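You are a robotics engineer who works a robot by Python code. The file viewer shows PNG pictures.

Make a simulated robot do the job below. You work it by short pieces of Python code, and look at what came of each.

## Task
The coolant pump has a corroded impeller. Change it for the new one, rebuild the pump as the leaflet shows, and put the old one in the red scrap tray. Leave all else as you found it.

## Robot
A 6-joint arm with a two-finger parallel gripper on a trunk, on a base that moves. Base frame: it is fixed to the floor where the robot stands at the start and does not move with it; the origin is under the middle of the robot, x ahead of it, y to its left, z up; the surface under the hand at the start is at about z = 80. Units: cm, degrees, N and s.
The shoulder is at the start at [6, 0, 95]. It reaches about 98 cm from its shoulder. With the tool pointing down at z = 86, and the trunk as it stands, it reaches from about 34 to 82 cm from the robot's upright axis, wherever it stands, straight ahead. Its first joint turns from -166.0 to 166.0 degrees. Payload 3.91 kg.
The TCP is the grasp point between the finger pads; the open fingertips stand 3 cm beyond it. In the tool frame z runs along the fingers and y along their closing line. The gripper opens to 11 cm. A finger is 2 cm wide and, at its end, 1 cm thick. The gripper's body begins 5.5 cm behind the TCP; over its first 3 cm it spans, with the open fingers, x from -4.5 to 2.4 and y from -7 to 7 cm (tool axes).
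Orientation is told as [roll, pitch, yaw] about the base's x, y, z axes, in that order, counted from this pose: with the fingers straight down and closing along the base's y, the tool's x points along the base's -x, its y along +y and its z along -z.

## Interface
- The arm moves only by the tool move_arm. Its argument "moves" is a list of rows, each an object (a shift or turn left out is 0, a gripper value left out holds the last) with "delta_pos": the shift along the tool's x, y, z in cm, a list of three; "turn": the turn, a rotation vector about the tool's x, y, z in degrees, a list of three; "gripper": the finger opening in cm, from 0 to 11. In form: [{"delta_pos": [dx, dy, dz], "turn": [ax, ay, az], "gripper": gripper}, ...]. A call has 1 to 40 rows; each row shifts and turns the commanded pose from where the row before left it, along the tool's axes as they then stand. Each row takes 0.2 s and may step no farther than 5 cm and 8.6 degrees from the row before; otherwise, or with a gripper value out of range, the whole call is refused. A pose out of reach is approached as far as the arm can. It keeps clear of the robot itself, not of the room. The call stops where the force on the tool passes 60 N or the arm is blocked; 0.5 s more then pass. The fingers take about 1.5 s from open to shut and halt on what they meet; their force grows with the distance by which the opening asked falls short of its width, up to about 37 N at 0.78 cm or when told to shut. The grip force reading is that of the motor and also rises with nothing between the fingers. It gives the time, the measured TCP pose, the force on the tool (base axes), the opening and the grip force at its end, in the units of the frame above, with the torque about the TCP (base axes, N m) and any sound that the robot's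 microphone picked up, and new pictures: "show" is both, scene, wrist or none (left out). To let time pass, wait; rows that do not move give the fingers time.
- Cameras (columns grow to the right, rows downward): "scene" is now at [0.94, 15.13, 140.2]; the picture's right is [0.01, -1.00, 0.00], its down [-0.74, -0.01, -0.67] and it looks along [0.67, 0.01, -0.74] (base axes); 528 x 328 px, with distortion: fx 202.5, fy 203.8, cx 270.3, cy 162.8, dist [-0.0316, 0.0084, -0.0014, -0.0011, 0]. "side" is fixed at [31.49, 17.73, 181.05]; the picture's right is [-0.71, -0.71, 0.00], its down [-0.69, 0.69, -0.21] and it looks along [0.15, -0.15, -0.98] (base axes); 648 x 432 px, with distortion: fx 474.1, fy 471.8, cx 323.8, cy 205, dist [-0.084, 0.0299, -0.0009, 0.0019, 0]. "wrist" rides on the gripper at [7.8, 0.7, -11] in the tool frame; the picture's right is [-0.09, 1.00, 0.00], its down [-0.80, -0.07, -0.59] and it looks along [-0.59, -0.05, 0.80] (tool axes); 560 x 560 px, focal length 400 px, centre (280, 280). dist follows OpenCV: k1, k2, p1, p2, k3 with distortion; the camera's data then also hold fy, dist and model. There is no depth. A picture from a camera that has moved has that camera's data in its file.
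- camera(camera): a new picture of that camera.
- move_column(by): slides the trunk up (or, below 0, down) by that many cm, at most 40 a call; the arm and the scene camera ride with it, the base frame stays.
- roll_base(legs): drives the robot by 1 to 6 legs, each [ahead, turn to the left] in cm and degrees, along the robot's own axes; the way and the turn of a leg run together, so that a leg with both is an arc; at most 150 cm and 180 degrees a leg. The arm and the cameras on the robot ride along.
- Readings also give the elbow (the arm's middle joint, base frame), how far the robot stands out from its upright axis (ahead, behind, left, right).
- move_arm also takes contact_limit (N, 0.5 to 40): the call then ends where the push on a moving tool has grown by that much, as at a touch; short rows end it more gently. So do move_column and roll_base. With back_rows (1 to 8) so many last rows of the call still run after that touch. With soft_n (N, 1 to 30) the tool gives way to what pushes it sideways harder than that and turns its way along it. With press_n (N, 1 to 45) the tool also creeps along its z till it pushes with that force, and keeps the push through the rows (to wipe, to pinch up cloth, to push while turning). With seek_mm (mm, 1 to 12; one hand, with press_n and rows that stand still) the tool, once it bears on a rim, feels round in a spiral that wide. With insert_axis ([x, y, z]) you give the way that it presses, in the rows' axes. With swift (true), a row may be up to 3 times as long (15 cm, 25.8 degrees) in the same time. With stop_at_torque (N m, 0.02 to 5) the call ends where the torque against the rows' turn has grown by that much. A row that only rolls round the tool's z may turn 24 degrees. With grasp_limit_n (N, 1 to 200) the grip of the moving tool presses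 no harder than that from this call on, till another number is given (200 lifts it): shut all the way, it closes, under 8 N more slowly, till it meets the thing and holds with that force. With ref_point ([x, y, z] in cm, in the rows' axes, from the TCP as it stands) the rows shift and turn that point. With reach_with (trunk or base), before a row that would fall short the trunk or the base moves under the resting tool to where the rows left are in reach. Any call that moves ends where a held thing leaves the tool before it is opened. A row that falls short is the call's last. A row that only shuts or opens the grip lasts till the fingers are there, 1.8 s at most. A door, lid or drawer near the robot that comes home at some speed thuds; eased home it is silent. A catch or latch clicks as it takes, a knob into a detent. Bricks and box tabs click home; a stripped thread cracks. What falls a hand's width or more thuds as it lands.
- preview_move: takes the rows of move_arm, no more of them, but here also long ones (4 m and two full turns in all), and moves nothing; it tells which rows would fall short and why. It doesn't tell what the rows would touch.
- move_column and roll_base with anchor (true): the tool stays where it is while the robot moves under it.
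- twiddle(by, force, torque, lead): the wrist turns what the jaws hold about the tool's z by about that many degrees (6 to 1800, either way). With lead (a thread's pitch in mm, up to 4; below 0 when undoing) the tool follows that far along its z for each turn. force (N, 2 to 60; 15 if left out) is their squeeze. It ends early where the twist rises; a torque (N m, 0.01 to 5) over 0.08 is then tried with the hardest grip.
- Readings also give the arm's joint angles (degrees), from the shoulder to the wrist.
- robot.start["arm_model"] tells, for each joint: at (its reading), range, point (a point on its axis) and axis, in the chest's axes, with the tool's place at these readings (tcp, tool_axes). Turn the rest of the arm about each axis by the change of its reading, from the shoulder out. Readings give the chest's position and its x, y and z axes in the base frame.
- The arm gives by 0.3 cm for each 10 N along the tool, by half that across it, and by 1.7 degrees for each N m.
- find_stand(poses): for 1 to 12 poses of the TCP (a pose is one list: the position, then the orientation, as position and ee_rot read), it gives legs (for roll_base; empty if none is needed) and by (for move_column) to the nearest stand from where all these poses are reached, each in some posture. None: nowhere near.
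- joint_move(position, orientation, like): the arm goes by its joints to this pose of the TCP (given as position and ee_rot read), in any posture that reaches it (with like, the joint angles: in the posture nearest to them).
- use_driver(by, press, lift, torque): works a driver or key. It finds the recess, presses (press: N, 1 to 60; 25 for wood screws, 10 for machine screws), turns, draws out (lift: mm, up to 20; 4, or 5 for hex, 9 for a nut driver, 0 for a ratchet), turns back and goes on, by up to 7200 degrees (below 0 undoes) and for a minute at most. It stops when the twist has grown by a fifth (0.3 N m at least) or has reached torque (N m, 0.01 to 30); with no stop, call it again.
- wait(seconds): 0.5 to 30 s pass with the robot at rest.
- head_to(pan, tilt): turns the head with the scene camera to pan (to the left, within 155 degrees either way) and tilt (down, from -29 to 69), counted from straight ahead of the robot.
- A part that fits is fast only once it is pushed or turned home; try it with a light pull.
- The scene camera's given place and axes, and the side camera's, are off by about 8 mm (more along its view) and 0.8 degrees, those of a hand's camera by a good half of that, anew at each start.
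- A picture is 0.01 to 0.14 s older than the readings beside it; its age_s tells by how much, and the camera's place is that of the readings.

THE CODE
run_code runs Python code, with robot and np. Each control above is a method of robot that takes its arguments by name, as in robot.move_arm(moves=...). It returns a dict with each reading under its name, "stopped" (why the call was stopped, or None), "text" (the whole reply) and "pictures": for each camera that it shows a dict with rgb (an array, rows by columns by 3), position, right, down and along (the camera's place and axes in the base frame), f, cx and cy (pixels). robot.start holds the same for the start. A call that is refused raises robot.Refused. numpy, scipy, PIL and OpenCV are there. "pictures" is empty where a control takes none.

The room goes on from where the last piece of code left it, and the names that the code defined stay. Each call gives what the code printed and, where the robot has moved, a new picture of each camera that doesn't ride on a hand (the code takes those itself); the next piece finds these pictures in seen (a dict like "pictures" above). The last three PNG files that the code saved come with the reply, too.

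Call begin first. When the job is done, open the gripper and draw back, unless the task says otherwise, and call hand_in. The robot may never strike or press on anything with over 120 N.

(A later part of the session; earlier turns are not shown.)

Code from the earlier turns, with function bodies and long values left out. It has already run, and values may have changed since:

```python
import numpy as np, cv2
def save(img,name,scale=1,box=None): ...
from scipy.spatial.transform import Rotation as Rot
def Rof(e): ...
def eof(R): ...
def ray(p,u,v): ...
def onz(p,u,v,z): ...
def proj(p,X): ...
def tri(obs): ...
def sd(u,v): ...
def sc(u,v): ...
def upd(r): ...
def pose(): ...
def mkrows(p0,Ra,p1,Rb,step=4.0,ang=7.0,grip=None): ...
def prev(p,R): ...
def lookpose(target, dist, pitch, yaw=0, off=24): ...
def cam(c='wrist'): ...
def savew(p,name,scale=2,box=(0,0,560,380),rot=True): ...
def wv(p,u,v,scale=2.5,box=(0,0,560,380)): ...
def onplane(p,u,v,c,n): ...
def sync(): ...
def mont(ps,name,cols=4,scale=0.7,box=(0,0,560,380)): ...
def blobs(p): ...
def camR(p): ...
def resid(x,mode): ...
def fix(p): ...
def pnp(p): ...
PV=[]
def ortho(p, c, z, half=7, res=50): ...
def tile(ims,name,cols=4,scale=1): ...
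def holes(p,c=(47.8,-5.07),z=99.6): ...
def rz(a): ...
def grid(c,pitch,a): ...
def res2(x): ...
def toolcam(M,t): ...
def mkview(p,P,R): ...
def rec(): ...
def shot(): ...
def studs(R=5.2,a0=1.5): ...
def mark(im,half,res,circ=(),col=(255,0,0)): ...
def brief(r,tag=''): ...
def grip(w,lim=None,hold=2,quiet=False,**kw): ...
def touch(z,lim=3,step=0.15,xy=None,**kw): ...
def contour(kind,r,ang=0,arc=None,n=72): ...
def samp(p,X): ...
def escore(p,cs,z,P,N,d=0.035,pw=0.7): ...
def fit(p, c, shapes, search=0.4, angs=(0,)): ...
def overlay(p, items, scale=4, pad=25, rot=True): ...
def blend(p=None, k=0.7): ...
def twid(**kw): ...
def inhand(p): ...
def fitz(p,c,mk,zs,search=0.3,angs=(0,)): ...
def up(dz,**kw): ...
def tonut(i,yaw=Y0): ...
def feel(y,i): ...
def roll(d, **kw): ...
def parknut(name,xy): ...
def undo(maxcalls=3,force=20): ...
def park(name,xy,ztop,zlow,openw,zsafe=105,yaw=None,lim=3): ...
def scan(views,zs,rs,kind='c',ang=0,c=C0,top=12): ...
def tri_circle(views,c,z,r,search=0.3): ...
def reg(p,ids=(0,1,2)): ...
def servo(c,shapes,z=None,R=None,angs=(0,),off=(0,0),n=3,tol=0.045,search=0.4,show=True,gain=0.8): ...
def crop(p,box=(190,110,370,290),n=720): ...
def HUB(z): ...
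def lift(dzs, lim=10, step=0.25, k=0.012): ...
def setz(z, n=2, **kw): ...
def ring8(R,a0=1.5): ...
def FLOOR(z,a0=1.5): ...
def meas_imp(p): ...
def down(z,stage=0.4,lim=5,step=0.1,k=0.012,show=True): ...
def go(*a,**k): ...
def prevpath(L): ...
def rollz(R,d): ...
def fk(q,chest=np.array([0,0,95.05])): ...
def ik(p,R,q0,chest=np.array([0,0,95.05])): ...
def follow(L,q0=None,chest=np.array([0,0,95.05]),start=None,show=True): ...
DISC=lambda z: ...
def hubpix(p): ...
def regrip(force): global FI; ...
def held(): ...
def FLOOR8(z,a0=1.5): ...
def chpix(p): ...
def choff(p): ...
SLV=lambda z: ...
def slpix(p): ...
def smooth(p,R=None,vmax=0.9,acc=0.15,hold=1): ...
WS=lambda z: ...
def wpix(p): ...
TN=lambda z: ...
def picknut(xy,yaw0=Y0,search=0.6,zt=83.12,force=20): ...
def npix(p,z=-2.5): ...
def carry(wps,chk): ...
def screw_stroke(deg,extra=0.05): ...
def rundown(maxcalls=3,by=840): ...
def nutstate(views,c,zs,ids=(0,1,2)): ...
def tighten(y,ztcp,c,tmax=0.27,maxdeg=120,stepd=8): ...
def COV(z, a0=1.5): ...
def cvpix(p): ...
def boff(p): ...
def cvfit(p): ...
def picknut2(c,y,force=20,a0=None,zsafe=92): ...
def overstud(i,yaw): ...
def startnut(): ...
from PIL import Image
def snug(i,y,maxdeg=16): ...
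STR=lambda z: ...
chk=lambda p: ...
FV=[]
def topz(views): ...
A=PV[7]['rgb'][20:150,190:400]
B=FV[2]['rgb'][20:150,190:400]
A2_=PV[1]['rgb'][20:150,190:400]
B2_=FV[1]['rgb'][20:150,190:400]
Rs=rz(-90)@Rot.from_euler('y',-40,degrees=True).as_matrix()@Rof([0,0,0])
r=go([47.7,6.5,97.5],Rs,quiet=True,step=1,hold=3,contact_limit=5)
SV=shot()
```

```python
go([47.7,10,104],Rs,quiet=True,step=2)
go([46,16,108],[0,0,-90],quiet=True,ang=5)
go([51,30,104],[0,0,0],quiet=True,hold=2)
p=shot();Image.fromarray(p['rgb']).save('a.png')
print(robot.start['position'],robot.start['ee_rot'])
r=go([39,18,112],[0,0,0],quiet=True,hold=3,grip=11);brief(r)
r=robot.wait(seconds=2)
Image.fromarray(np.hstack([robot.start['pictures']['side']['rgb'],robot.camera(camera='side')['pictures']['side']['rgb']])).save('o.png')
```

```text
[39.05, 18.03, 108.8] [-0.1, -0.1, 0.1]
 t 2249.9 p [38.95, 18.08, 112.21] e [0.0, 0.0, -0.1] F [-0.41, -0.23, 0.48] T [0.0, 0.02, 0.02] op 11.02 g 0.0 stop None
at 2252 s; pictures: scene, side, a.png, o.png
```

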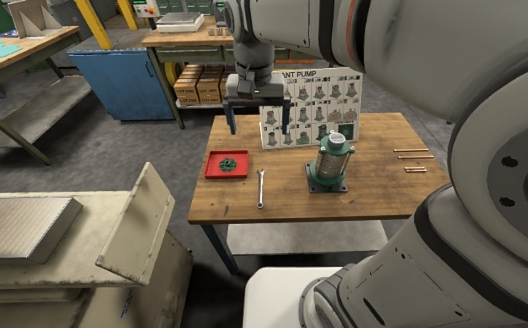

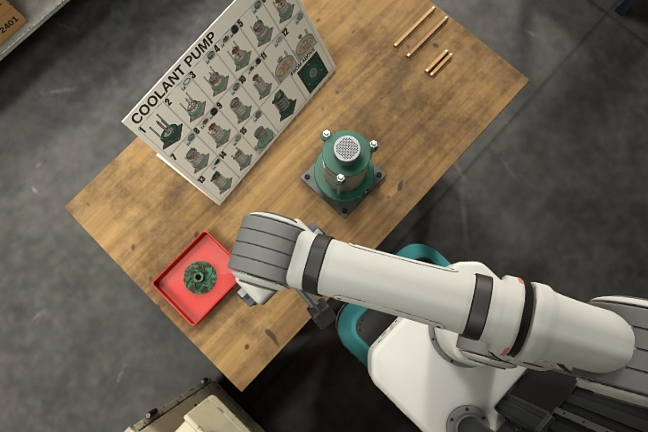

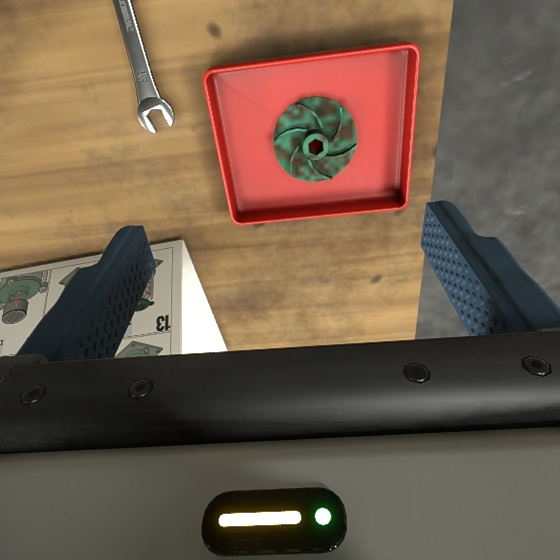

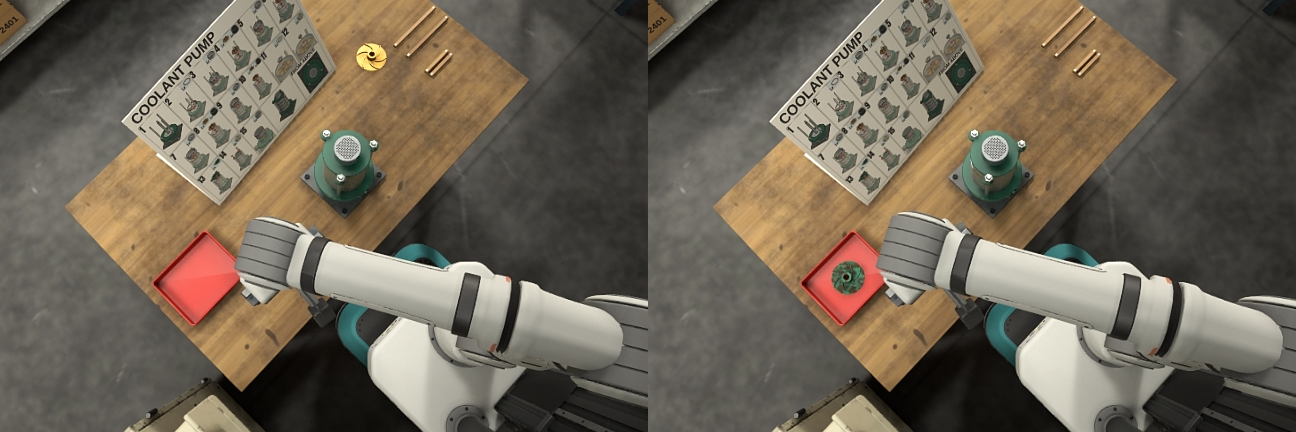

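Request:
hand_in()

```text
Handed in.
```

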